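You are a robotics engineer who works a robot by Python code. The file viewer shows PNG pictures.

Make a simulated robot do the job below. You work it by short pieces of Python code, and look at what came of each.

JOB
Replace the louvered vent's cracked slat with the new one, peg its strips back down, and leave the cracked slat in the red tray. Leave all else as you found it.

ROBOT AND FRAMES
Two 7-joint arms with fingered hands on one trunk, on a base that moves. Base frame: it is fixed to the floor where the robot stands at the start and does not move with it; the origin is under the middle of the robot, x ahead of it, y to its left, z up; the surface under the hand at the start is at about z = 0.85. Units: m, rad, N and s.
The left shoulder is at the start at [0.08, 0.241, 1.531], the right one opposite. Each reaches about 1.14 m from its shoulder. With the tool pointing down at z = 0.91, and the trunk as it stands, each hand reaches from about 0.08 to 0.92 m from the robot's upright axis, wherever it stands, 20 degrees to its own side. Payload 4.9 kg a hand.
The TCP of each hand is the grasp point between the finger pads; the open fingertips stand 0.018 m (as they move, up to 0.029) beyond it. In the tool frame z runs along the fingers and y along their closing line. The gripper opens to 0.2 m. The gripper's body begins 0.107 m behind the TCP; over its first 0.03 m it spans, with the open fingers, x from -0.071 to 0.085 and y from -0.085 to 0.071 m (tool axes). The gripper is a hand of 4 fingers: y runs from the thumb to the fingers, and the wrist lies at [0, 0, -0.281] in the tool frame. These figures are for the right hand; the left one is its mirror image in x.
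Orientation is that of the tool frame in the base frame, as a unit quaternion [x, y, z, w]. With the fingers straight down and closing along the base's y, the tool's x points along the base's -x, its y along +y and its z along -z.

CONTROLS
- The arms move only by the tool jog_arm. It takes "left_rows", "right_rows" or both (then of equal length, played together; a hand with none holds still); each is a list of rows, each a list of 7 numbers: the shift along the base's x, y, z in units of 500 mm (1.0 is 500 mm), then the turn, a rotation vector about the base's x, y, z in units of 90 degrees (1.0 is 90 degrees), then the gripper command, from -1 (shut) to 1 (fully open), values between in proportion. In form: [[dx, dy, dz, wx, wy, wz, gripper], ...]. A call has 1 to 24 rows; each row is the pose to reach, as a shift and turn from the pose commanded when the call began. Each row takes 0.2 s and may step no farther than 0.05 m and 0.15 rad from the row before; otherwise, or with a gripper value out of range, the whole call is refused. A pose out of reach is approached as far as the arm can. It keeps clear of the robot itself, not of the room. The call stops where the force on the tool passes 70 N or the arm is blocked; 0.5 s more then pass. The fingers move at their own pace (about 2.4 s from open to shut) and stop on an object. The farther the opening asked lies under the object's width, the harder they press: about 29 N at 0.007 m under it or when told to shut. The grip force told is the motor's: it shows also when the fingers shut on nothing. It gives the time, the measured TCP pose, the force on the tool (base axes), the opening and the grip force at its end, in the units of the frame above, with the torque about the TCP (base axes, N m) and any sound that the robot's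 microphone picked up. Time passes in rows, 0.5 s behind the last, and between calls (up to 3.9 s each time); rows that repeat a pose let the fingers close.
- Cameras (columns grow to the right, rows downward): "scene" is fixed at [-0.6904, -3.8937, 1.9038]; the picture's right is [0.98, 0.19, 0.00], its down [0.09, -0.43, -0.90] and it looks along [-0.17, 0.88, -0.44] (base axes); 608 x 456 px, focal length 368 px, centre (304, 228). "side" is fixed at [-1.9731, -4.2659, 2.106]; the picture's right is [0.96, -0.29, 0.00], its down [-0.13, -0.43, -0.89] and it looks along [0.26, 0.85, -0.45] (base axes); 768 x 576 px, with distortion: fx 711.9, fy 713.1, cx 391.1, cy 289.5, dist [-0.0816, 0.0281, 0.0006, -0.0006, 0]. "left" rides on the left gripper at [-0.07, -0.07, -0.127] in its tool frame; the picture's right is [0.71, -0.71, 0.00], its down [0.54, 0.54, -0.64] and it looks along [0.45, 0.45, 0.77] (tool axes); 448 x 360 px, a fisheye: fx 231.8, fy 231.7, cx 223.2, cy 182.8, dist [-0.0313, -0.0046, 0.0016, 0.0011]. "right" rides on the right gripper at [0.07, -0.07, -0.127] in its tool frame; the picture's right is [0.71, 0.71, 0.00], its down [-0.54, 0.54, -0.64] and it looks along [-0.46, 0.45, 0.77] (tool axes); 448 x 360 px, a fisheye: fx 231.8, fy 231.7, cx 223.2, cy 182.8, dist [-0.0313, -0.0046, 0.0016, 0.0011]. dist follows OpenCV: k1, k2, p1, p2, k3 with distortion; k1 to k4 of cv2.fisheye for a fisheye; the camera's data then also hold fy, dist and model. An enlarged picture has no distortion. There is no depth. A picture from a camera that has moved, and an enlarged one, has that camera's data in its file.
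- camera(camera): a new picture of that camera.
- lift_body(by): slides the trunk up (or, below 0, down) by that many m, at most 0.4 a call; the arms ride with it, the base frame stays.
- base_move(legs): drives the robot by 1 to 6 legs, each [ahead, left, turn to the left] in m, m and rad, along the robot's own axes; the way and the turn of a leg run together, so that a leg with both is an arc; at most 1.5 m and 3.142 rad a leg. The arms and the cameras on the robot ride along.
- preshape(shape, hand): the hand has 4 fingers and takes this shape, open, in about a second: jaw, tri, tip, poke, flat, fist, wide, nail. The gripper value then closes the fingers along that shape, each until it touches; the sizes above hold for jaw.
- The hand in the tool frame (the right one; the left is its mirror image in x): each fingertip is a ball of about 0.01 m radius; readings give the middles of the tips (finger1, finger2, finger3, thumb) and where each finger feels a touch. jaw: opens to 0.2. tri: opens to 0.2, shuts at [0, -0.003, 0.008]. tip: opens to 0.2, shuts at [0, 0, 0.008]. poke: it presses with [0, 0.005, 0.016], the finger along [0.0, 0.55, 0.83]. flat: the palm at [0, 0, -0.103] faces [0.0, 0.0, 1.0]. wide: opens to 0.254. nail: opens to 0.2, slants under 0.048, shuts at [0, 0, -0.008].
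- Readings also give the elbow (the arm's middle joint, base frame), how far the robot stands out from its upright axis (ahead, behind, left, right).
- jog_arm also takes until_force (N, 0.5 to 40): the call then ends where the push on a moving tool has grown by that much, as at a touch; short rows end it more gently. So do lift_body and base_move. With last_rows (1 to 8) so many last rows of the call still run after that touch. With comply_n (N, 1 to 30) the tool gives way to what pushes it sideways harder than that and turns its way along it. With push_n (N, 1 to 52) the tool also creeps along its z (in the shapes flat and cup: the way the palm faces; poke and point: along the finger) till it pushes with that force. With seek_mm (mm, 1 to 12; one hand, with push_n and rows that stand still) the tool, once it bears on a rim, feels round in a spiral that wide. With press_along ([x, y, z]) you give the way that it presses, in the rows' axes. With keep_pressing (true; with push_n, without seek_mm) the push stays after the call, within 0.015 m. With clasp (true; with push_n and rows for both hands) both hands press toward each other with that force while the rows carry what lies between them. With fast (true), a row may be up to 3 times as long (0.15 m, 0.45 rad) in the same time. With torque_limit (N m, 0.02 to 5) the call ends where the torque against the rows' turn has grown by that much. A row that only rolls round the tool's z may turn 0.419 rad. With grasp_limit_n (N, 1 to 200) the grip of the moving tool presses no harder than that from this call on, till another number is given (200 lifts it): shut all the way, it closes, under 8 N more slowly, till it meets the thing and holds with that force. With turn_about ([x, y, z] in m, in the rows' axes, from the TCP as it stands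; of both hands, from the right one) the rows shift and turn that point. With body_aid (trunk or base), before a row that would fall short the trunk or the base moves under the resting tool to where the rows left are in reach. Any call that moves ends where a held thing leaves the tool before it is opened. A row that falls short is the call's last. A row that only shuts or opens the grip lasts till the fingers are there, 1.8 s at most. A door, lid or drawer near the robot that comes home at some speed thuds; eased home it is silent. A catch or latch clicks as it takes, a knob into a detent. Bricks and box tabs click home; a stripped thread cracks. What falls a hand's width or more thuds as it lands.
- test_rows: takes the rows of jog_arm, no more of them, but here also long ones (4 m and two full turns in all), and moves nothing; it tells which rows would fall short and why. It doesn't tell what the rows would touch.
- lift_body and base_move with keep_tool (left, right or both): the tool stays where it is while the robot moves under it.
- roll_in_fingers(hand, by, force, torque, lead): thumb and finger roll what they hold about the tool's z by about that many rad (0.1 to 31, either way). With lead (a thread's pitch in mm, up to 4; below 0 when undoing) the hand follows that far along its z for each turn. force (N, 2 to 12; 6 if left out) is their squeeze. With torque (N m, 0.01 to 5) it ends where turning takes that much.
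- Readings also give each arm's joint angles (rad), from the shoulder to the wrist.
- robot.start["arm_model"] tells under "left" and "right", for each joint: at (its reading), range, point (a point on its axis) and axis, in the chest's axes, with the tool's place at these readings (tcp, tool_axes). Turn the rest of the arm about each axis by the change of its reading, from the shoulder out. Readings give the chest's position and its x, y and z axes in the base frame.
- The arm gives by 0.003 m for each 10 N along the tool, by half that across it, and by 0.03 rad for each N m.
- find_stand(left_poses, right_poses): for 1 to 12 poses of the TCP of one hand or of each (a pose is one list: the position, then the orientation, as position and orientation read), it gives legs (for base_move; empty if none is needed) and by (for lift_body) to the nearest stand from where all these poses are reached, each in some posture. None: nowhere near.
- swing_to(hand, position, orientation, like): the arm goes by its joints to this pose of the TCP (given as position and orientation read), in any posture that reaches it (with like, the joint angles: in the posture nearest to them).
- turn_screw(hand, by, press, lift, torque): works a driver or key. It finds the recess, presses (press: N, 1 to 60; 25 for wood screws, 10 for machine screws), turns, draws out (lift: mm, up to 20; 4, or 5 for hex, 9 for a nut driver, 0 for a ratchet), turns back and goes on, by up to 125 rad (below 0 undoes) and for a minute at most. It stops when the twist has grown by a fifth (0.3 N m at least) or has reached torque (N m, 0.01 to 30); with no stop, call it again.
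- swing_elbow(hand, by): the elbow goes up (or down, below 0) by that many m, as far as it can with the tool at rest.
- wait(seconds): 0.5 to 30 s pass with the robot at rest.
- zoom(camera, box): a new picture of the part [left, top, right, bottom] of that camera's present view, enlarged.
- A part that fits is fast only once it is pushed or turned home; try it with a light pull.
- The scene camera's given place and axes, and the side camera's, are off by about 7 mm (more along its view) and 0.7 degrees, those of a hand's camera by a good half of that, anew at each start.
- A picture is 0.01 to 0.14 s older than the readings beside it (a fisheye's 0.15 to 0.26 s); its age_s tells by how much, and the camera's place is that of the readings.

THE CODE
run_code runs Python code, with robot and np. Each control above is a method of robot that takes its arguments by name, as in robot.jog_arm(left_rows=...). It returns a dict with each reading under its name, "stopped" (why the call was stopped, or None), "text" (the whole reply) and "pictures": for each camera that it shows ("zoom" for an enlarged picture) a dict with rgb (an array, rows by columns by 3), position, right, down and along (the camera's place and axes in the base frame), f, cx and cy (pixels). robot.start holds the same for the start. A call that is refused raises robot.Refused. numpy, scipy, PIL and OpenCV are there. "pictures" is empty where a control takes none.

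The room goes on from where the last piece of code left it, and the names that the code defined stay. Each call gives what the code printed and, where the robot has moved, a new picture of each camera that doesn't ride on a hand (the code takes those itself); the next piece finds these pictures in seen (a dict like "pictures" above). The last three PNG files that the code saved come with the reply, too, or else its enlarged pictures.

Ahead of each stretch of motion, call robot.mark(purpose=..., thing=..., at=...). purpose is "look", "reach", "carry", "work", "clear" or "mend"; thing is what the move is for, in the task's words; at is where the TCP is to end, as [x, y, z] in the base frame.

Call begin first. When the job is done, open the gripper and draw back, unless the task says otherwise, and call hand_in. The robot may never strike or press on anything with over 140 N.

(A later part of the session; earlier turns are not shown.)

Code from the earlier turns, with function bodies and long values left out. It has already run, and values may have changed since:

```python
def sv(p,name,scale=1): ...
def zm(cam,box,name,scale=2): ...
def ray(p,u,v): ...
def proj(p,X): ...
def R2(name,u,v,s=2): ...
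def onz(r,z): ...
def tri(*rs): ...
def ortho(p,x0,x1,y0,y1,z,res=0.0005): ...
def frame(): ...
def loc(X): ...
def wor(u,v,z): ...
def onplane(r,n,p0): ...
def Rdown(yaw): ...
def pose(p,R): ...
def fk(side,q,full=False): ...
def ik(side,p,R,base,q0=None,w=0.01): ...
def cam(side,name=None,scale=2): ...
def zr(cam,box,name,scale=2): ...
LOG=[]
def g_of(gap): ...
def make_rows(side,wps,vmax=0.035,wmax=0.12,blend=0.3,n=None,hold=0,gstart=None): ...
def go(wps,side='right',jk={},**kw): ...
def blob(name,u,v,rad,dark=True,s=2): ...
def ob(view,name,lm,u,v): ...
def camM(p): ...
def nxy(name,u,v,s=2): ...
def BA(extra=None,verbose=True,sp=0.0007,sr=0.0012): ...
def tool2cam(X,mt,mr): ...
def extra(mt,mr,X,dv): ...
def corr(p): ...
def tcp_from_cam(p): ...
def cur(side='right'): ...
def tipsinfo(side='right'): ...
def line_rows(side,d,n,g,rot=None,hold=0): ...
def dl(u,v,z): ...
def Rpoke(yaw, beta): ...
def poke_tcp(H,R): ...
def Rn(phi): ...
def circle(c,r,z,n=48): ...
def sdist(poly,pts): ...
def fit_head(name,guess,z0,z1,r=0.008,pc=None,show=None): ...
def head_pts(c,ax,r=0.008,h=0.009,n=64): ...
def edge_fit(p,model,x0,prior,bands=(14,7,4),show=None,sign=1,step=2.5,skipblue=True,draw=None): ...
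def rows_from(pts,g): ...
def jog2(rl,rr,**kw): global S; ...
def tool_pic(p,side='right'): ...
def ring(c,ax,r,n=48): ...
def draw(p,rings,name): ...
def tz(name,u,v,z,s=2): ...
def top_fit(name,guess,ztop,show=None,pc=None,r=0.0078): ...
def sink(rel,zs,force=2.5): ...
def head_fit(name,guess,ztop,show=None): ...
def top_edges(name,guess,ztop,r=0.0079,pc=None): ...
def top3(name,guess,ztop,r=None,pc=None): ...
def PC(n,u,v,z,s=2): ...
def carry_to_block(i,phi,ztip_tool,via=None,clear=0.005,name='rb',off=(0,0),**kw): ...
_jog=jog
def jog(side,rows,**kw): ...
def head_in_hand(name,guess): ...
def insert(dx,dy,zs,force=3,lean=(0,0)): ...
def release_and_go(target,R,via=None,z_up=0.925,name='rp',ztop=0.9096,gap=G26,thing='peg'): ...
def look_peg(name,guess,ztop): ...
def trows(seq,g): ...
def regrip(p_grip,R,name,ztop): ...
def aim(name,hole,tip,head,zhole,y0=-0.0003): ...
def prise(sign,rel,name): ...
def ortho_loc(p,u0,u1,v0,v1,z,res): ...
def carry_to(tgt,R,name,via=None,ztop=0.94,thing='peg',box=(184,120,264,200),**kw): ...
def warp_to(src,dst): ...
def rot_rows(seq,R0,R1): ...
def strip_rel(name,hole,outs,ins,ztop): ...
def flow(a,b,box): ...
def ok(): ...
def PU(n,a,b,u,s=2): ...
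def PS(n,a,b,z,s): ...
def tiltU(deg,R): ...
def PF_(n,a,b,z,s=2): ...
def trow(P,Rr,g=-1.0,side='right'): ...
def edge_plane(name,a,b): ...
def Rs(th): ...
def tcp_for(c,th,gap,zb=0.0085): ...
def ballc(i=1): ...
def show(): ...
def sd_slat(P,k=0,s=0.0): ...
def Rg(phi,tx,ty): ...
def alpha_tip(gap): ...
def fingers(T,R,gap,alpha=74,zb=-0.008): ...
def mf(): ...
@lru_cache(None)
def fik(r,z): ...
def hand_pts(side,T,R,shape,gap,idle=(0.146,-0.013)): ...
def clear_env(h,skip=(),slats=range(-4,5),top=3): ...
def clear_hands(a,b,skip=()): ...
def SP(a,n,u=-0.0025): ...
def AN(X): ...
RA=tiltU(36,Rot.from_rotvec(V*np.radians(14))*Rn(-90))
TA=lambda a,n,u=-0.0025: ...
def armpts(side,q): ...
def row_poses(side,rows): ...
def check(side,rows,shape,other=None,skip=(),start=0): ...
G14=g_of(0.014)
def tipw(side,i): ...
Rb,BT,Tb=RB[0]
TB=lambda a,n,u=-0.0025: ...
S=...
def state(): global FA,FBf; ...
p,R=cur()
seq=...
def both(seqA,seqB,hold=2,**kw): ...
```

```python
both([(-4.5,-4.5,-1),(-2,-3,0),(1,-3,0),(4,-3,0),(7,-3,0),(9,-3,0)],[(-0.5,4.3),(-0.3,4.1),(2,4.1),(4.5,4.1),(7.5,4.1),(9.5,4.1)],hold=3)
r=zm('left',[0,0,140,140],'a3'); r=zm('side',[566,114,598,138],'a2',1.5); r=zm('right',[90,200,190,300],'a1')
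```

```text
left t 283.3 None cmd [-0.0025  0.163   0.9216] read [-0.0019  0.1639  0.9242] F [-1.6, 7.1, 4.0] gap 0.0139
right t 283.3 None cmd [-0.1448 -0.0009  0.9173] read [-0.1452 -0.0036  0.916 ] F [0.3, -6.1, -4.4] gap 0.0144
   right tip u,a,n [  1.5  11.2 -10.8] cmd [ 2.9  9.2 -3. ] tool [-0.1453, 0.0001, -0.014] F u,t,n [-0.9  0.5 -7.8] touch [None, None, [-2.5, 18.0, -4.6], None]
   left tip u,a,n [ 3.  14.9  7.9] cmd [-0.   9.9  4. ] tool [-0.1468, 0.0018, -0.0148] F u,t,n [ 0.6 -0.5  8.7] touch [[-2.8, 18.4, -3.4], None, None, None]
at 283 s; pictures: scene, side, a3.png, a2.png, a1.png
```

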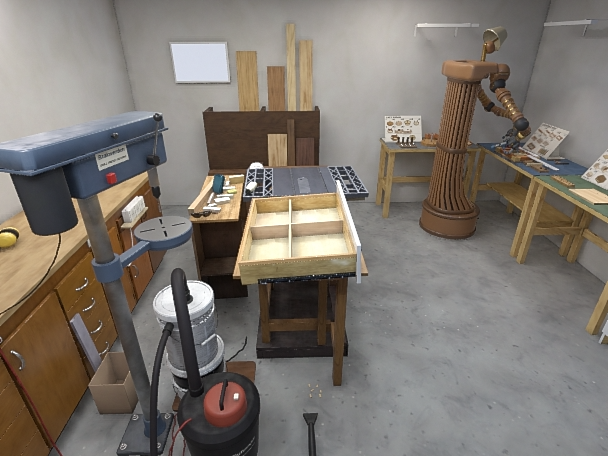

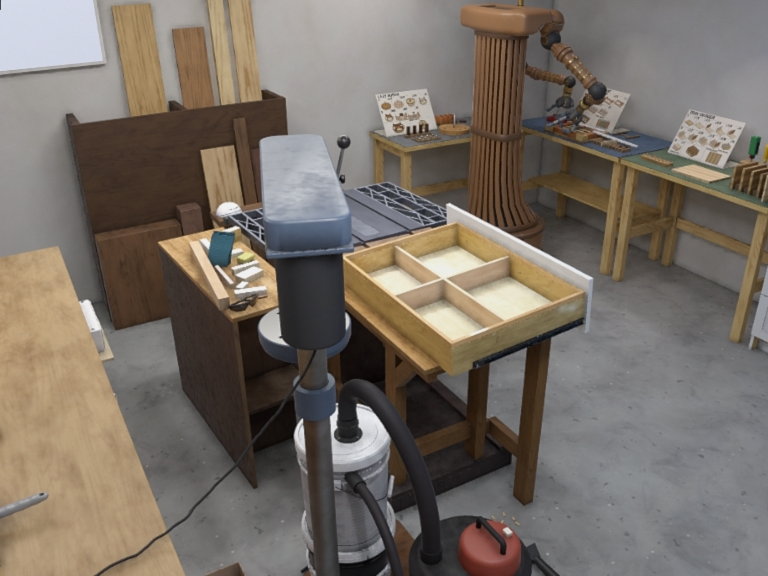

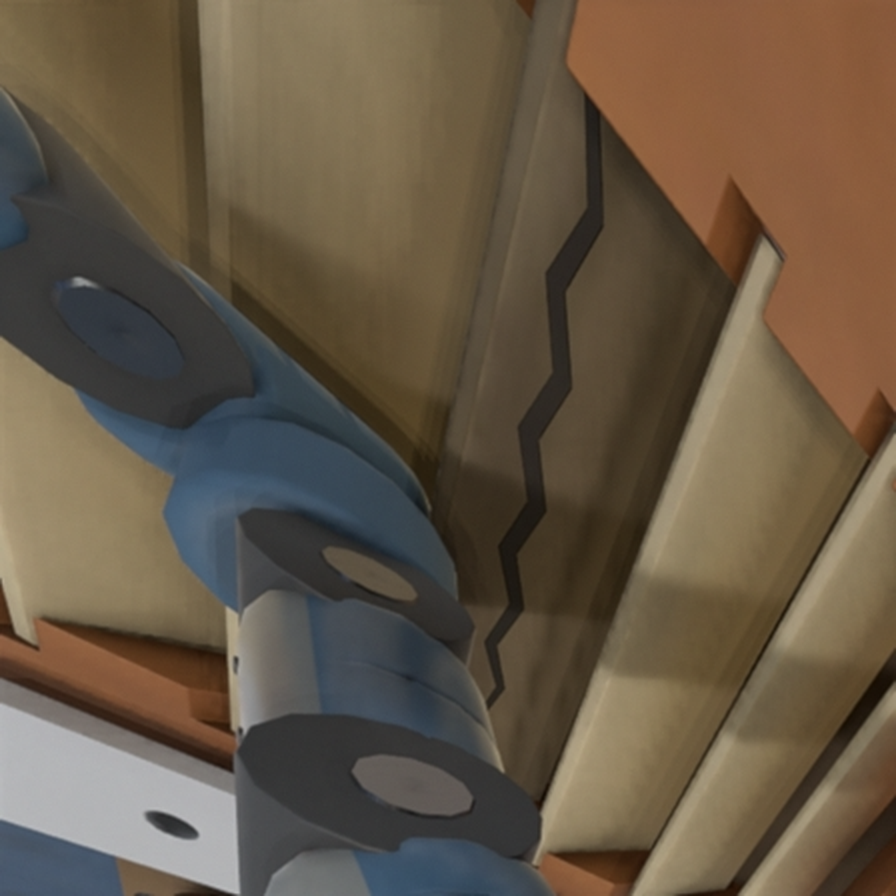

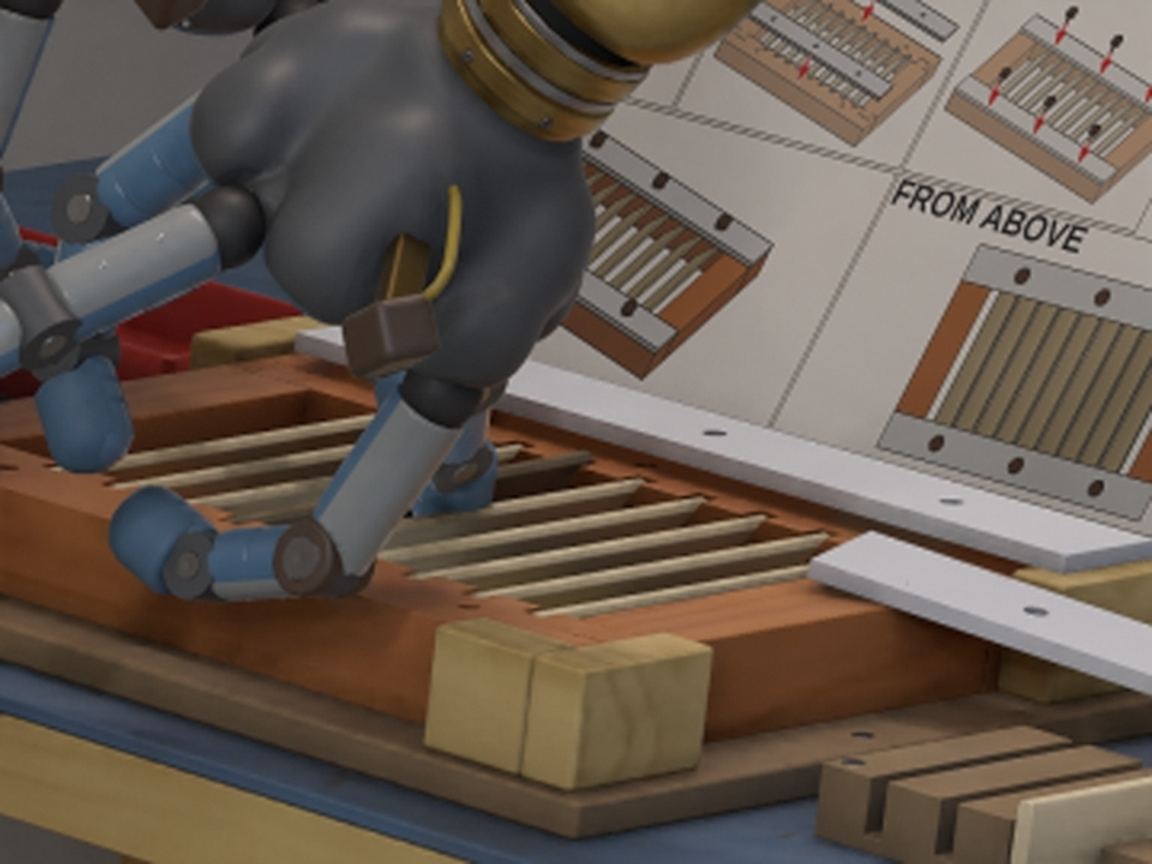

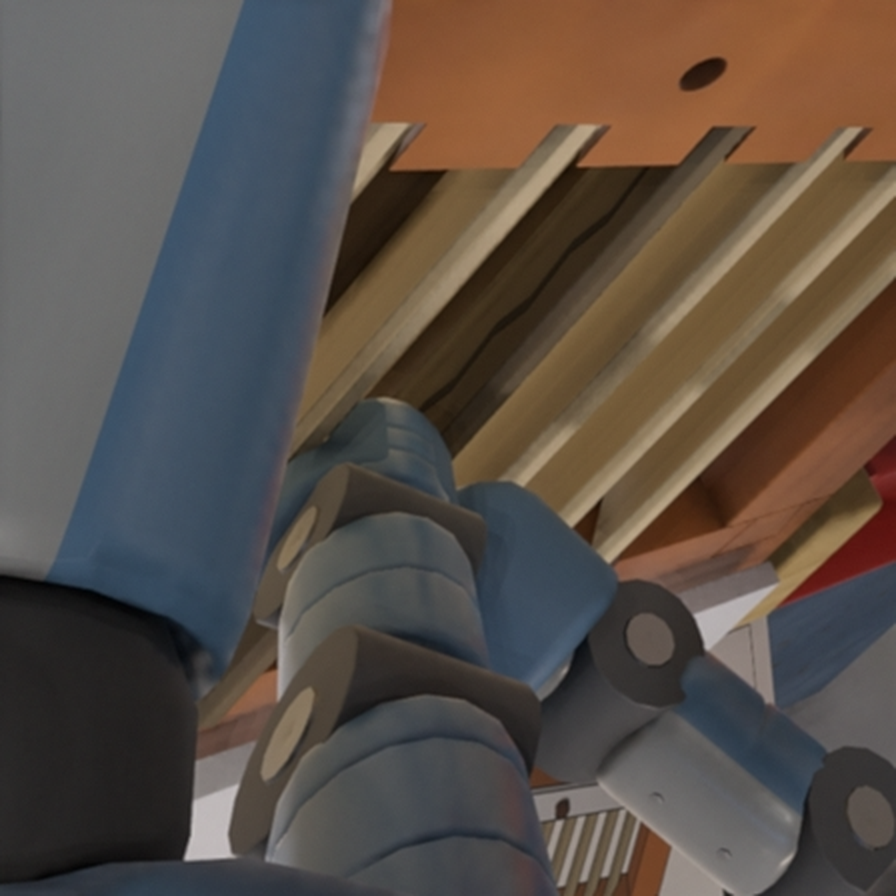

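```python
for s in LOG[-5:]:
    print(s['t'])
    for side in ('right','left'):
        print('  ',side,s[side+'_fingertips'],s[side+'_finger_gap'],s[side+'_finger_force'],'T',s[side+'_ft_torque'],'F',s.get(side+'_mean force'))
print(S['text'])
r=zm('side',[578,127,588,135],'a2',1.5); r=zm('right',[150,195,200,245],'a1'); r=zm('left',[60,0,130,70],'a3')
```

```text
275.8
   right [[0.146, -0.0002, -0.0133], [0.0003, 0.0167, -0.0078], [-0.1466, 0.0008, -0.0136], [-0.0004, -0.0161, -0.0081]] 0.0144 0.1 T [-0.01, 0.0, -0.02] F [-0.04, -0.19, 0.17]
   left [[-0.1451, 0.0006, -0.0131], [0.0003, 0.0161, -0.0084], [0.1456, 0.0003, -0.0126], [-0.0001, -0.0202, -0.0071]] 0.0164 3.8 T [-0.03, -0.01, -0.03] F [-0.23, 0.15, -0.15]
277.6
   right [[0.146, -0.0002, -0.0133], [0.0003, 0.0167, -0.0078], [-0.1481, -0.0001, -0.0153], [-0.0004, -0.0161, -0.0081]] 0.0144 0.0 T [0.1, -0.4, -0.29] F [-0.68, -1.92, 3.89]
   left [[-0.1451, 0.0006, -0.0131], [-0.0004, 0.0159, -0.0077], [0.1456, 0.0003, -0.0126], [-0.0004, -0.017, -0.0082]] 0.0139 0.1 T [0.0, 0.01, 0.01] F [0.13, -0.48, -0.05]
279.3
   right [[0.146, -0.0002, -0.0133], [0.0003, 0.0167, -0.0078], [-0.1467, -0.0008, -0.0141], [-0.0004, -0.0161, -0.0081]] 0.0144 0.1 T [0.11, -0.52, -0.34] F [3.54, -2.03, 3.57]
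   left [[-0.1451, 0.0006, -0.0131], [-0.0004, 0.0159, -0.0077], [0.1456, 0.0003, -0.0126], [-0.0004, -0.017, -0.0082]] 0.0139 0.1 T [0.01, -0.02, 0.0] F [0.19, -0.01, 0.08]
281.0
   right [[0.146, -0.0002, -0.0133], [0.0003, 0.0167, -0.0078], [-0.145, -0.0001, -0.012], [-0.0004, -0.0161, -0.0081]] 0.0144 0.0 T [-0.18, 0.25, -0.57] F [4.7, -2.48, -1.75]
   left [[-0.1422, -0.0001, -0.0094], [-0.0004, 0.0159, -0.0077], [0.1456, 0.0003, -0.0126], [-0.0004, -0.017, -0.0082]] 0.0139 0.1 T [-0.5, -0.08, 0.02] F [-1.06, 5.78, 4.47]
283.3
   right [[0.146, -0.0002, -0.0133], [0.0003, 0.0167, -0.0078], [-0.1453, 0.0001, -0.014], [-0.0004, -0.0161, -0.0081]] 0.0144 0.2 T [-0.21, 0.63, -0.88] F [0.5, -6.35, -4.63]
   left [[-0.1468, 0.0018, -0.0148], [-0.0004, 0.0159, -0.0077], [0.1456, 0.0003, -0.0126], [-0.0004, -0.017, -0.0082]] 0.0139 0.1 T [-0.65, -0.15, 0.08] F [-0.98, 6.99, 5.22]
t: 283.3
left_position: [0.6553, 0.2003, 0.9242]
left_orientation: [0.618, 0.78, 0.061, -0.075]
left_ft_force: [-1.6, 7.1, 4.0]
left_mean force: [-0.98, 6.99, 5.22]
left_ft_torque: [-0.65, -0.15, 0.08]
left_finger_gap: 0.0139
left_finger_force: 0.1
left_shape: nail
left_fingertips: [[-0.1468, 0.0018, -0.0148], [-0.0004, 0.0159, -0.0077], [0.1456, 0.0003, -0.0126], [-0.0004, -0.017, -0.0082]]
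left_touch: [[-0.1584, -0.004, -0.0124], -, -, -]
left_joint angles: [0.483, 0.916, -1.817, 1.784, 0.836, -1.695, 1.361]
left_elbow: [0.4596, 0.5076, 1.2541]
right_position: [0.5533, 0.0048, 0.916]
right_orientation: [-0.128, 0.936, 0.289, -0.155]
right_ft_force: [0.3, -6.1, -4.4]
right_mean force: [0.5, -6.35, -4.63]
right_ft_torque: [-0.21, 0.63, -0.88]
right_finger_gap: 0.0144
right_finger_force: 0.2
right_shape: nail
right_fingertips: [[0.146, -0.0002, -0.0133], [0.0003, 0.0167, -0.0078], [-0.1453, 0.0001, -0.014], [-0.0004, -0.0161, -0.0081]]
right_touch: [-, -, [-0.1394, 0.0056, -0.02], -]
right_joint angles: [1.45, 0.995, -2.271, 2.032, 1.379, -1.038, -0.923]
right_elbow: [0.4757, -0.4916, 1.2645]
left joints allow a turn about the tool's z of: [4.712, -2.094]
right joints allow a turn about the tool's z of: [4.014, -2.094]
trunk travel left (down, up): [-0.55, 0.29]
robot x, y, heading: [0.1646, 0.0429, 0.275]
stands out: [0.597, 0.3, 0.433, 0.687]
chest position: [0.1733, 0.0412, 1.5321]
chest axes: [[0.9622, 0.2722, -0.0034], [-0.2722, 0.9622, 0.0012], [0.0036, -0.0003, 1.0]]
at 283 s; pictures: a2.png, a1.png, a3.png
```

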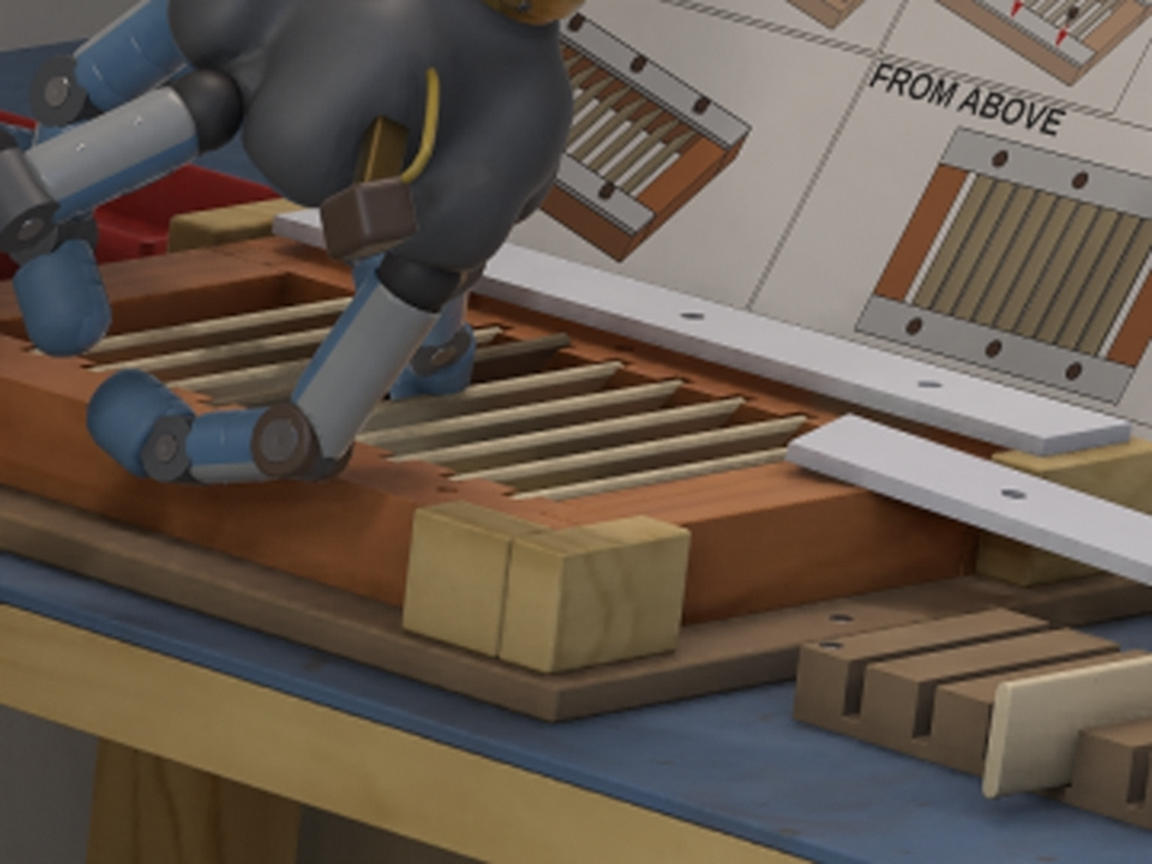

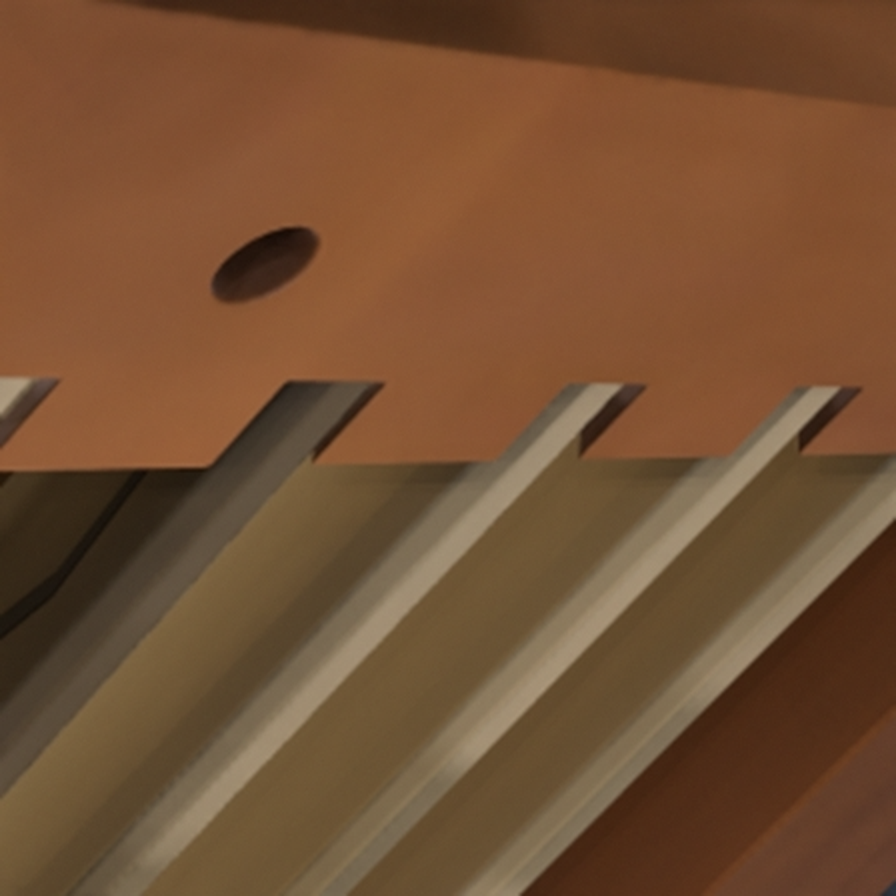

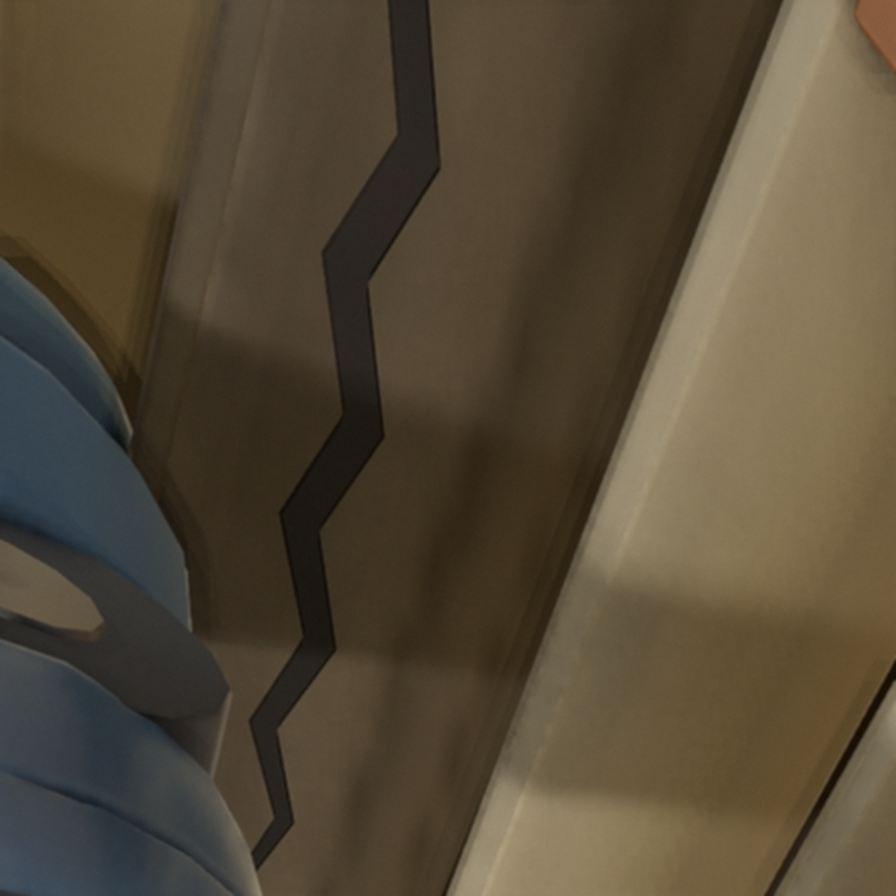

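```python
robot.mark(purpose='mend',thing='cracked slat',at=[float(x) for x in TB(0.010,-0.0026,0.045)])
sa=[(10,-6.5,-1),(11,-9.5,-2.5),(11,-10,-2.5)]
sb=[(12,10,-2.5),(15,15,2),(20,14,15),(25,8,32),(25,1,44),(22,-2.6,45),(19,-2.6,45)]
pl=cur('left')[0]
check('left',rows_from([TB(*(np.array(s)*1e-3))-pl for s in sb],G14),'nail',hand_pts('right',TA(0.011,-0.010),RA,'nail',0.014),start=1)
both(sa,sb,hold=1,grasp_limit_n=1)
if ok():
    pl=cur('left')[0]
    _jog('left',rows_from([TB(a*1e-3,-0.0026,0.045)-pl for a in (16,13,11,9,7.5,7.5,7.5)],G14),until_force=9); state()
r=zm('side',[566,114,598,138],'a2',1.5)
```

```text
least clearance [(5.6, 1, 'x-2', 'hand x-2'), (7.6, 6, 'x-2', 'slat-1'), (8.2, 5, 'x-2', 'slat-1'), (10.6, 2, 'x-2', 'hand x-2')]
left t 285.2 None cmd [0.045  0.1518 0.9245] read [0.0459 0.1522 0.9229] F [0.1, 0.3, -0.6] gap 0.0139
right t 285.2 None cmd [-0.1473 -0.0076  0.9144] read [-0.1468 -0.0071  0.9149] F [-0.8, 0.3, -0.3] gap 0.0144
   right tip u,a,n [ 0.7 11.2 -8.6] cmd [  0.4  11.2 -10. ] tool [-0.1461, 0.0003, -0.013] F u,t,n [-0.7 -0.5  0.2] touch [None, None, None, None]
   left tip u,a,n [48.6 17.6 -3.4] cmd [47.5 19.4 -2.7] tool [-0.1461, 0.0002, -0.0133] F u,t,n [ 0.2 -0.6 -0.2] touch [None, None, None, None]
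t 287.1 | stop None | cmd [0.045  0.1592 0.9157] read [0.0445 0.1599 0.9149] avg [0.0445 0.1599 0.9149] zax [0.001 0.209] yaw -90.02 F [ 0.1 -0.   1.1] gap 0.0139 gf 0.0
   right tip u,a,n [ 0.7 11.3 -8.7] cmd [  0.4  11.2 -10. ] tool [-0.1461, 0.0003, -0.013] F u,t,n [ 0.2  0.1 -0.1] touch [None, None, None, None]
   left tip u,a,n [47.1  8.3 -3.8] cmd [47.5  7.9 -2.7] tool [-0.1479, 0.0001, -0.0143] F u,t,n [-0.1  0.7 -0.1] touch [[47.2, 0.2, -3.0], None, None, None]
at 287 s; pictures: scene, side, a2.png
```

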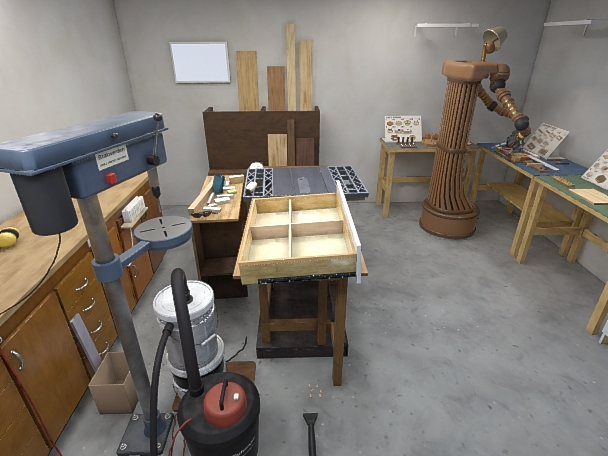

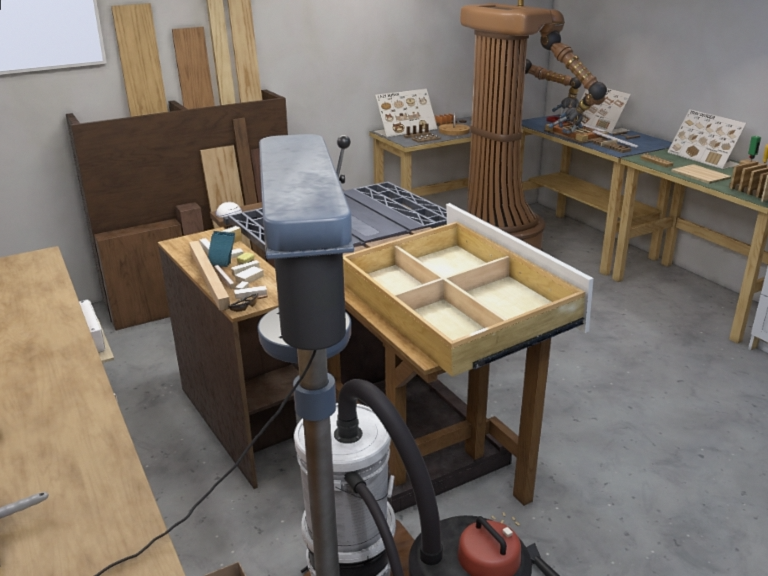

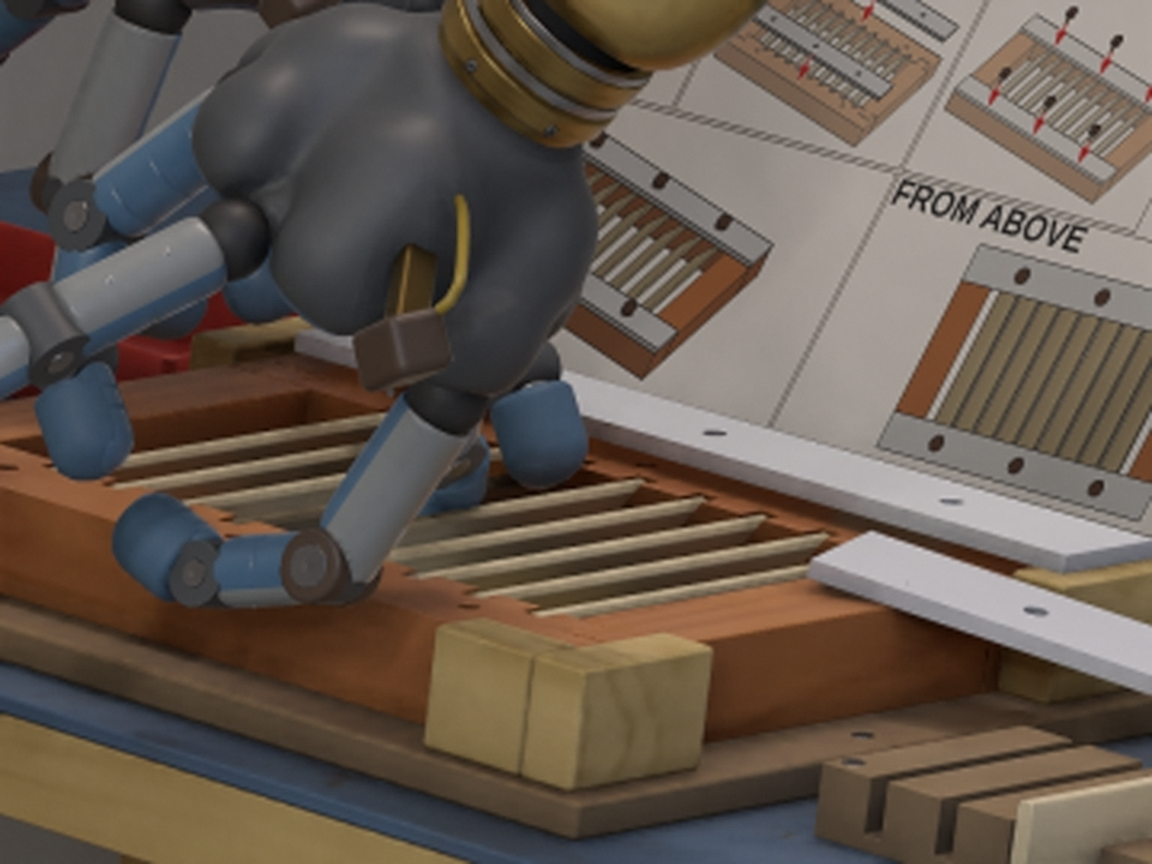

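```python
S=robot.wait(seconds=1.5); state()
r=zm('left',[0,0,140,140],'a3')
```

```text
right tip u,a,n [ 0.7 11.1 -8.7] cmd [  0.4  11.2 -10. ] tool [-0.1461, 0.0003, -0.013] F u,t,n [ 0.1 -0.2 -0.1] touch [None, None, None, None]
   left tip u,a,n [49.  7.  1.] cmd [47.5  7.9 -2.7] tool [-0.1432, 0.0005, -0.0119] F u,t,n [-0.   2.1 -0.2] touch [[47.9, -0.6, -0.3], None, None, None]
at 289 s; pictures: scene, side, a3.png
```

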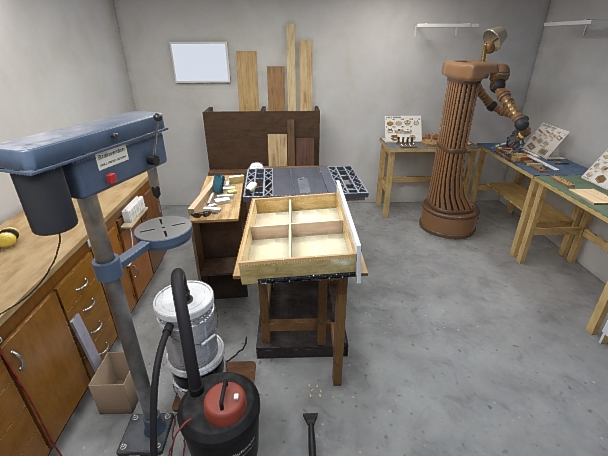

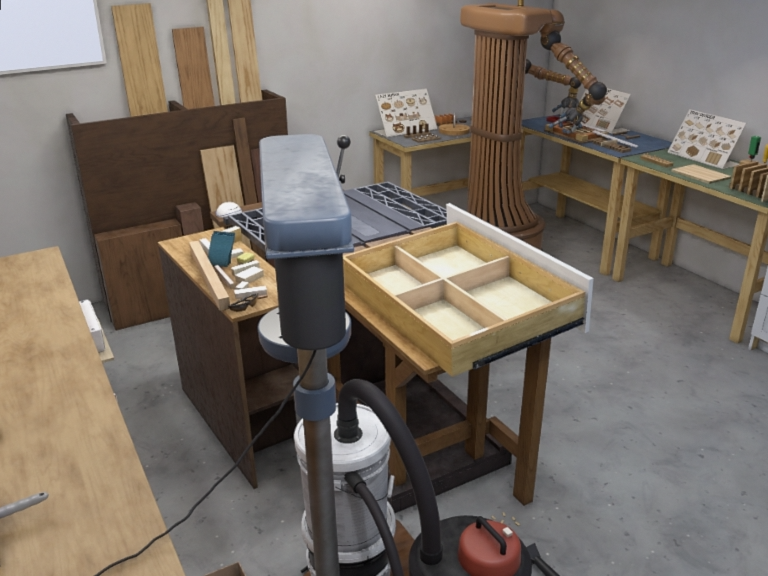

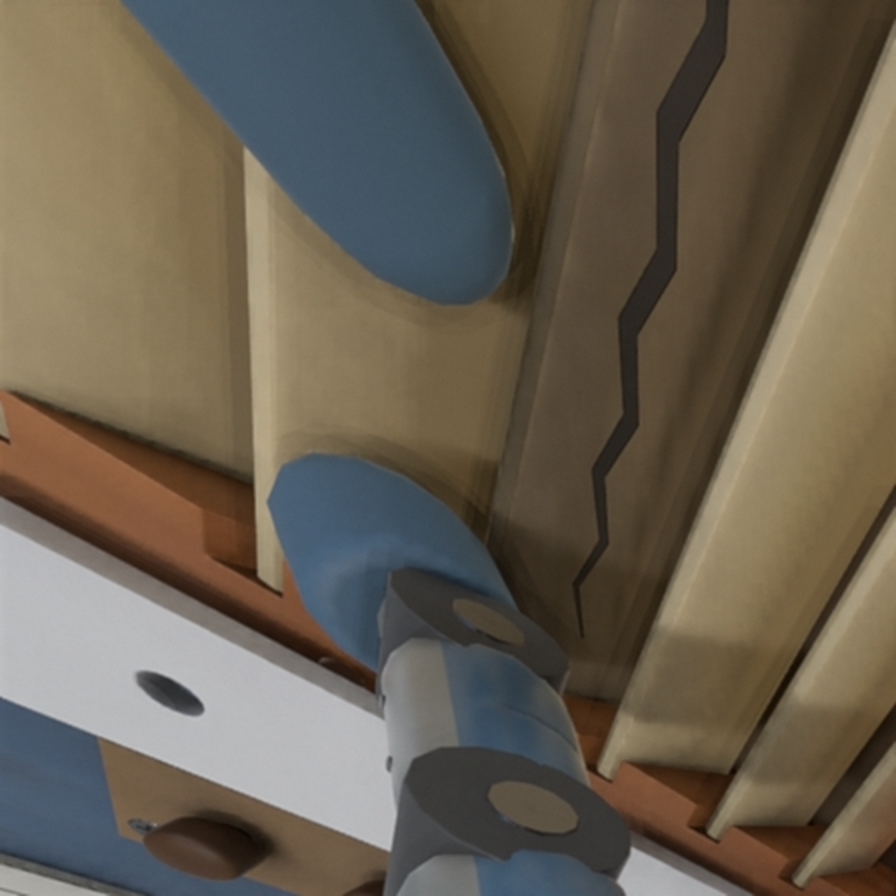

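```python
robot.mark(purpose='reach',thing='cracked slat',at=[float(x) for x in TA(-0.009,-0.012,0.001)])
sa=[(7,-11,-1.5),(3,-12.2,-1),(-1,-12.4,-1),(-4,-12.4,-1),(-6,-12.4,-1),(-8,-12.3,-0.5),(-9,-12.2,0),(-10,-12,0.5),(-11,-12,1),(-12,-12,1),(-13,-12,1),(-14,-12,1)]
sb=[(14,0,45),(19,6,42),(20,13,32),(16,19,18),(9,20,6),(3,19,-1),(0,17.5,-2.5),(-2,16,-2.5),(-3,15,-2.5)]
pl=cur('left')[0]
check('left',rows_from([TB(*(np.array(s)*1e-3))-pl for s in sb],G14),'nail',hand_pts('right',TA(-0.005,-0.012),RA,'nail',0.014),start=1)
print(clear_env(hand_pts('right',TA(-0.014,-0.012,0.001),RA,'nail',0.014),skip=('x-2','x-1'),top=3))
both(sa,sb,hold=3)
r=zm('right',[90,200,190,300],'a1'); r=zm('left',[0,0,140,140],'a3')
```

```text
least clearance [(3.8, 8, 'x-2', 'slat1'), (4.8, 7, 'x-2', 'slat1'), (6.8, 6, 'x-2', 'slat1'), (7.1, 8, 'x-2', 'hand x-2')]
[(np.float64(8.2), 'th1', 'plate'), (np.float64(14.7), 'th0', 'nstile'), (np.float64(20.7), 'th1', 'table')]
left t 292.1 None cmd [-0.0025  0.1794  0.919 ] read [-0.0019  0.1807  0.9191] F [0.3, -0.5, 0.7] gap 0.0139
right t 292.1 None cmd [-0.1438  0.007   0.8939] read [-0.1442  0.006   0.8945] F [-4.9, -4.7, 3.1] gap 0.0144
   right tip u,a,n [  7.1  -7.4 -12.9] cmd [  3.9 -13.8 -12. ] tool [-0.1489, -0.0007, -0.0167] F u,t,n [-4.   5.4 -0.3] touch [None, None, [5.5, -6.3, -10.7], None]
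   left tip u,a,n [ 0.6 -8.  17. ] cmd [-0.  -2.6 14.9] tool [-0.1431, 0.0, -0.0101] F u,t,n [ 0.2 -0.1  0.1] touch [None, None, None, None]
at 292 s; pictures: scene, side, a1.png, a3.png
```

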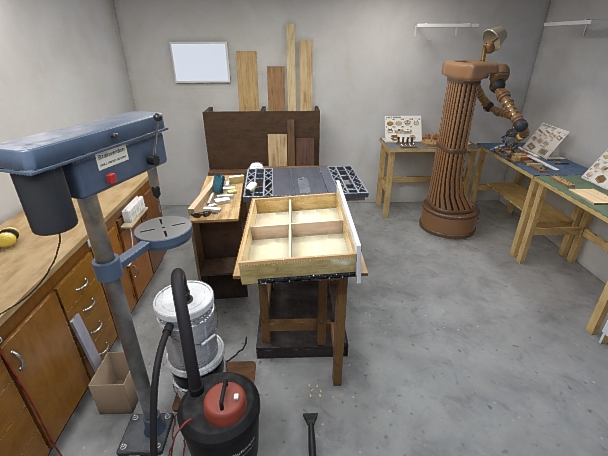

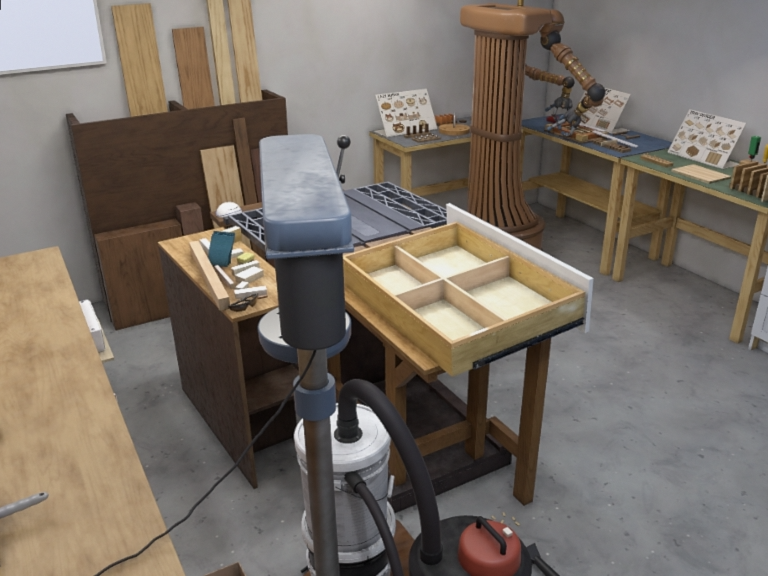

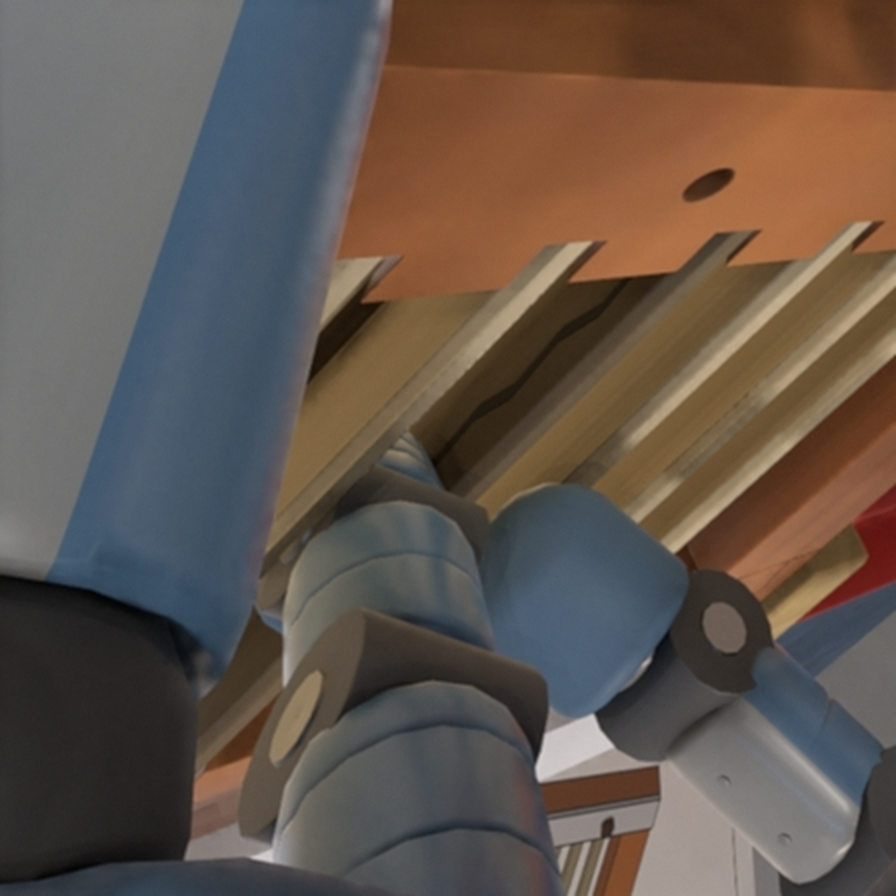

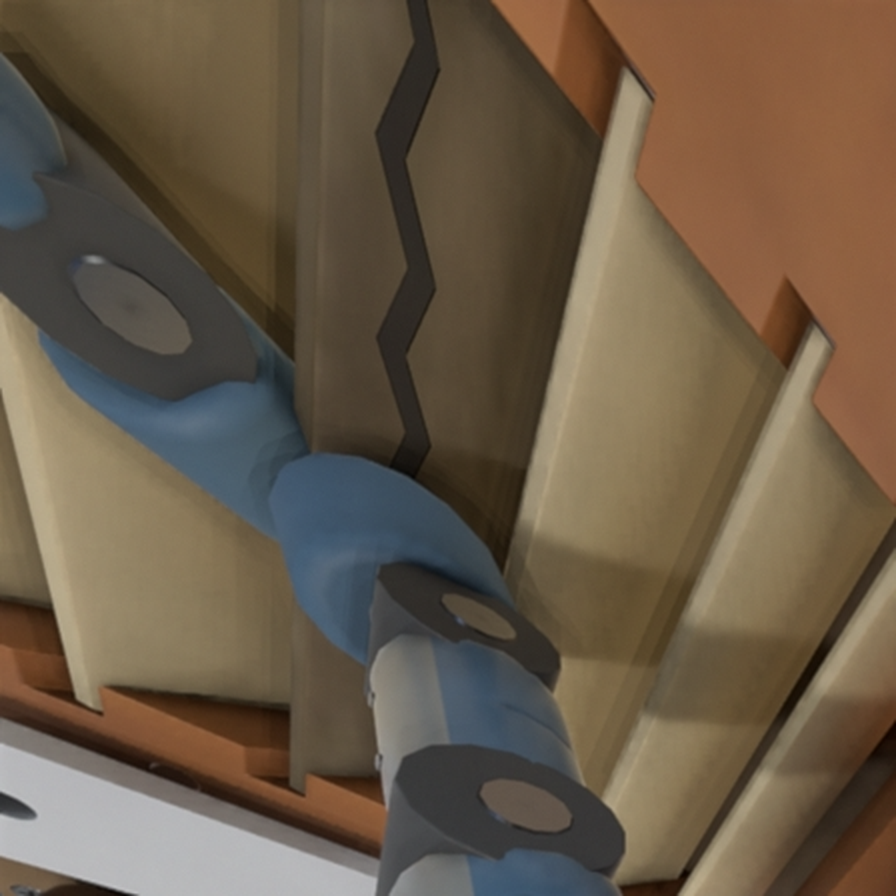

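```python
for k in range(2):
    S=robot.wait(seconds=0.8); print(S['t'],S['right_finger_force'],S['left_finger_force'],S['right_ft_torque']); state()
r=zm('left',[0,0,140,140],'a3')
```

```text
292.9 0.0 0.0 [-0.02, -0.2, -0.3]
   right tip u,a,n [  8.5  -8.1 -10.8] cmd [  3.9 -13.8 -12. ] tool [-0.1518, 0.0001, -0.0183] F u,t,n [-6.2  3.1 -0.7] touch [None, None, [5.1, -6.1, -9.0], None]
   left tip u,a,n [ 0.7 -7.9 17. ] cmd [-0.  -2.6 14.9] tool [-0.1431, 0.0, -0.0101] F u,t,n [-0.2  0.1 -0.1] touch [None, None, None, None]
293.7 0.1 0.0 [-0.04, -0.2, -0.28]
   right tip u,a,n [  8.6  -8.1 -10.8] cmd [  3.9 -13.8 -12. ] tool [-0.1518, 0.0001, -0.0183] F u,t,n [-6.1  2.7 -0.3] touch [None, None, [5.0, -6.0, -9.0], None]
   left tip u,a,n [ 0.6 -8.  16.8] cmd [-0.  -2.6 14.9] tool [-0.1431, 0.0, -0.0101] F u,t,n [-0.3  0.   0. ] touch [None, None, None, None]
at 294 s; pictures: scene, side, a3.png
```

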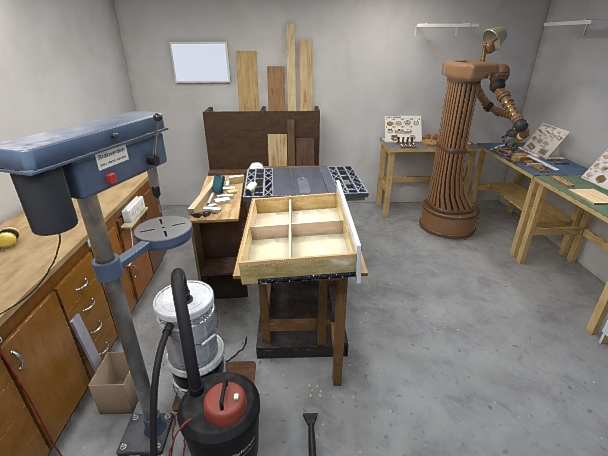

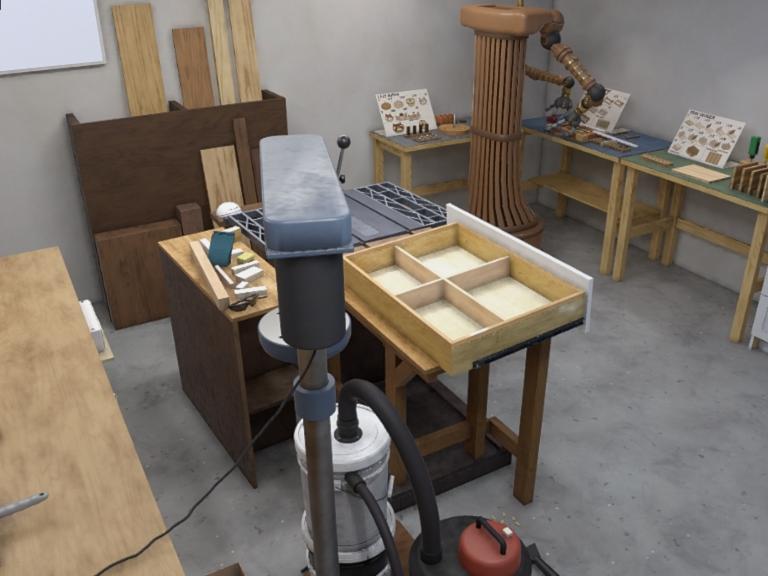

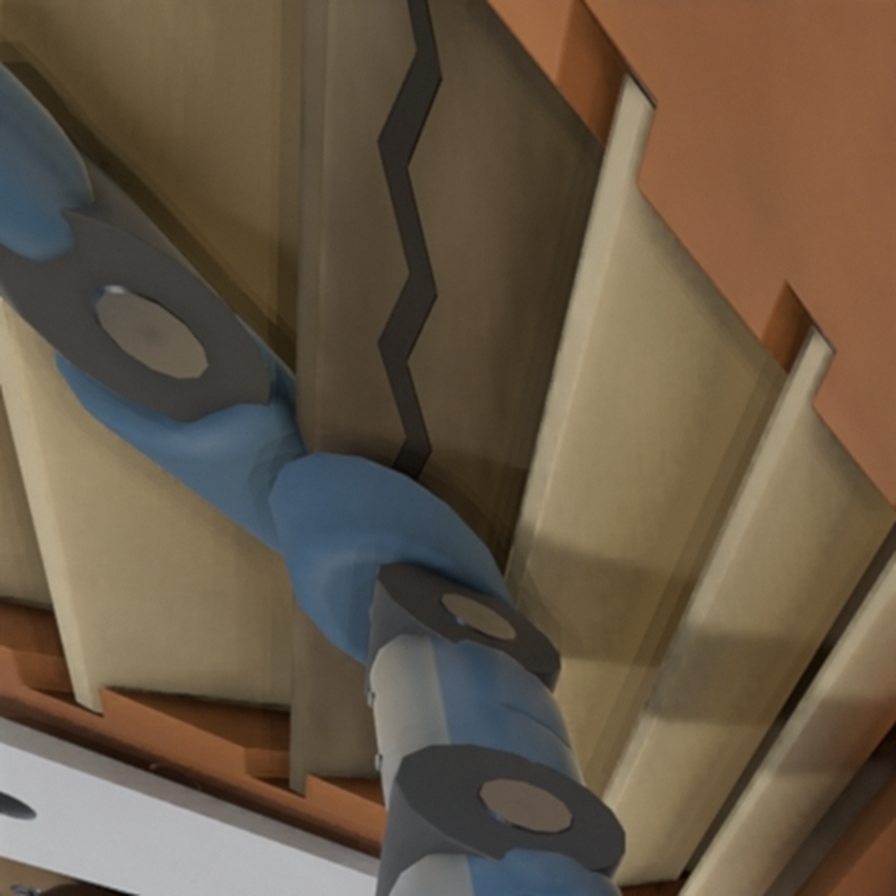

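```python
Rb_old=Rb; Rb=tiltU(18,Rn(0))
def both(seqA,seqB,hold=2,gl=1.0,**kw):
    pr,pl=cur('right')[0],cur('left')[0]
    rr=rows_from([TA(*(np.array(s)*1e-3))-pr for s in seqA],G14); rl=rows_from([TB(*(np.array(s)*1e-3))-pl for s in seqB],gl)
    n=max(len(rr),len(rl))+hold
    jog2(rl+[rl[-1]]*(n-len(rl)),rr+[rr[-1]]*(n-len(rr)),**kw); state()
ha=hand_pts('right',TA(-0.012,0.0,-0.009),RA,'nail',0.014)
for a,n in ((-4,18),(-6,4)):
    hb=hand_pts('left',TB(a*1e-3,n*1e-3),Rb,'nail',0.2); print(clear_env(hb,skip=('x-2',)),clear_hands(ha,hb,[('x-2','x-2')]))
rl=make_rows('left',[(TB(-0.003,0.018),Rb,1.0)],n=5); rl=[r[:6]+[G14 if i<1 else 1.0] for i,r in enumerate(rl)]; rl+=[rl[-1]]*8
pr=cur('right')[0]
sa=[(-13,-12,-2),(-12.5,-12,-5),(-12,-12,-8),(-11.5,-12,-11),(-11,-12,-13.5),(-11,-12,-13.5),(-10,-12,-11.5),(-9.5,-12,-9.5)]
rr=rows_from([TA(*(np.array(s)*1e-3))-pr for s in sa],G14)
jog2(rl,rr); state(); print(S['left_fingertips'])
r=zm('left',[0,0,140,140],'a3'); r=zm('side',[560,108,612,147],'a2',1.5)
```

```text
[(np.float64(18.2), 'f22', 'cbFL'), (np.float64(18.2), 'th2', 'cbNL'), (np.float64(21.0), 'x-1', 'slat1')] (np.float64(4.0), 'x-1', 'x-2')
[(np.float64(7.6), 'f22', 'cbFL'), (np.float64(7.6), 'th2', 'cbNL'), (np.float64(12.5), 'f22', 'lrail')] (np.float64(-2.1), 'x-1', 'x-2')
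left t 296.8 None cmd [-0.0025  0.1791  0.936 ] read [-0.0027  0.1796  0.9364] F [-0.2, -0.9, -1.1] gap 0.1987
right t 296.8 None cmd [-0.1543  0.0041  0.8974] read [-0.1528  0.0051  0.896 ] F [5.5, 2.9, -1.3] gap 0.0144
   right tip u,a,n [  2.9  -6.6 -12.2] cmd [ -6.6  -9.3 -12. ] tool [-0.1529, -0.0001, -0.0201] F u,t,n [ 6.2 -2.3 -0.4] touch [None, None, [1.8, -3.6, -10.0], None]
   left tip u,a,n [-0.2 -6.4 20.5] cmd [-0.  -2.6 17.8] tool [-0.1431, 0.0, -0.0101] F u,t,n [-0.2 -0.1  0.2] touch [None, None, None, None]
[[-0.1431, 0.0, -0.0101], [-0.0011, 0.1102, 0.008], [0.1456, 0.0003, -0.0126], [-0.0001, -0.1101, 0.0078]]
at 297 s; pictures: scene, side, a3.png, a2.png
```

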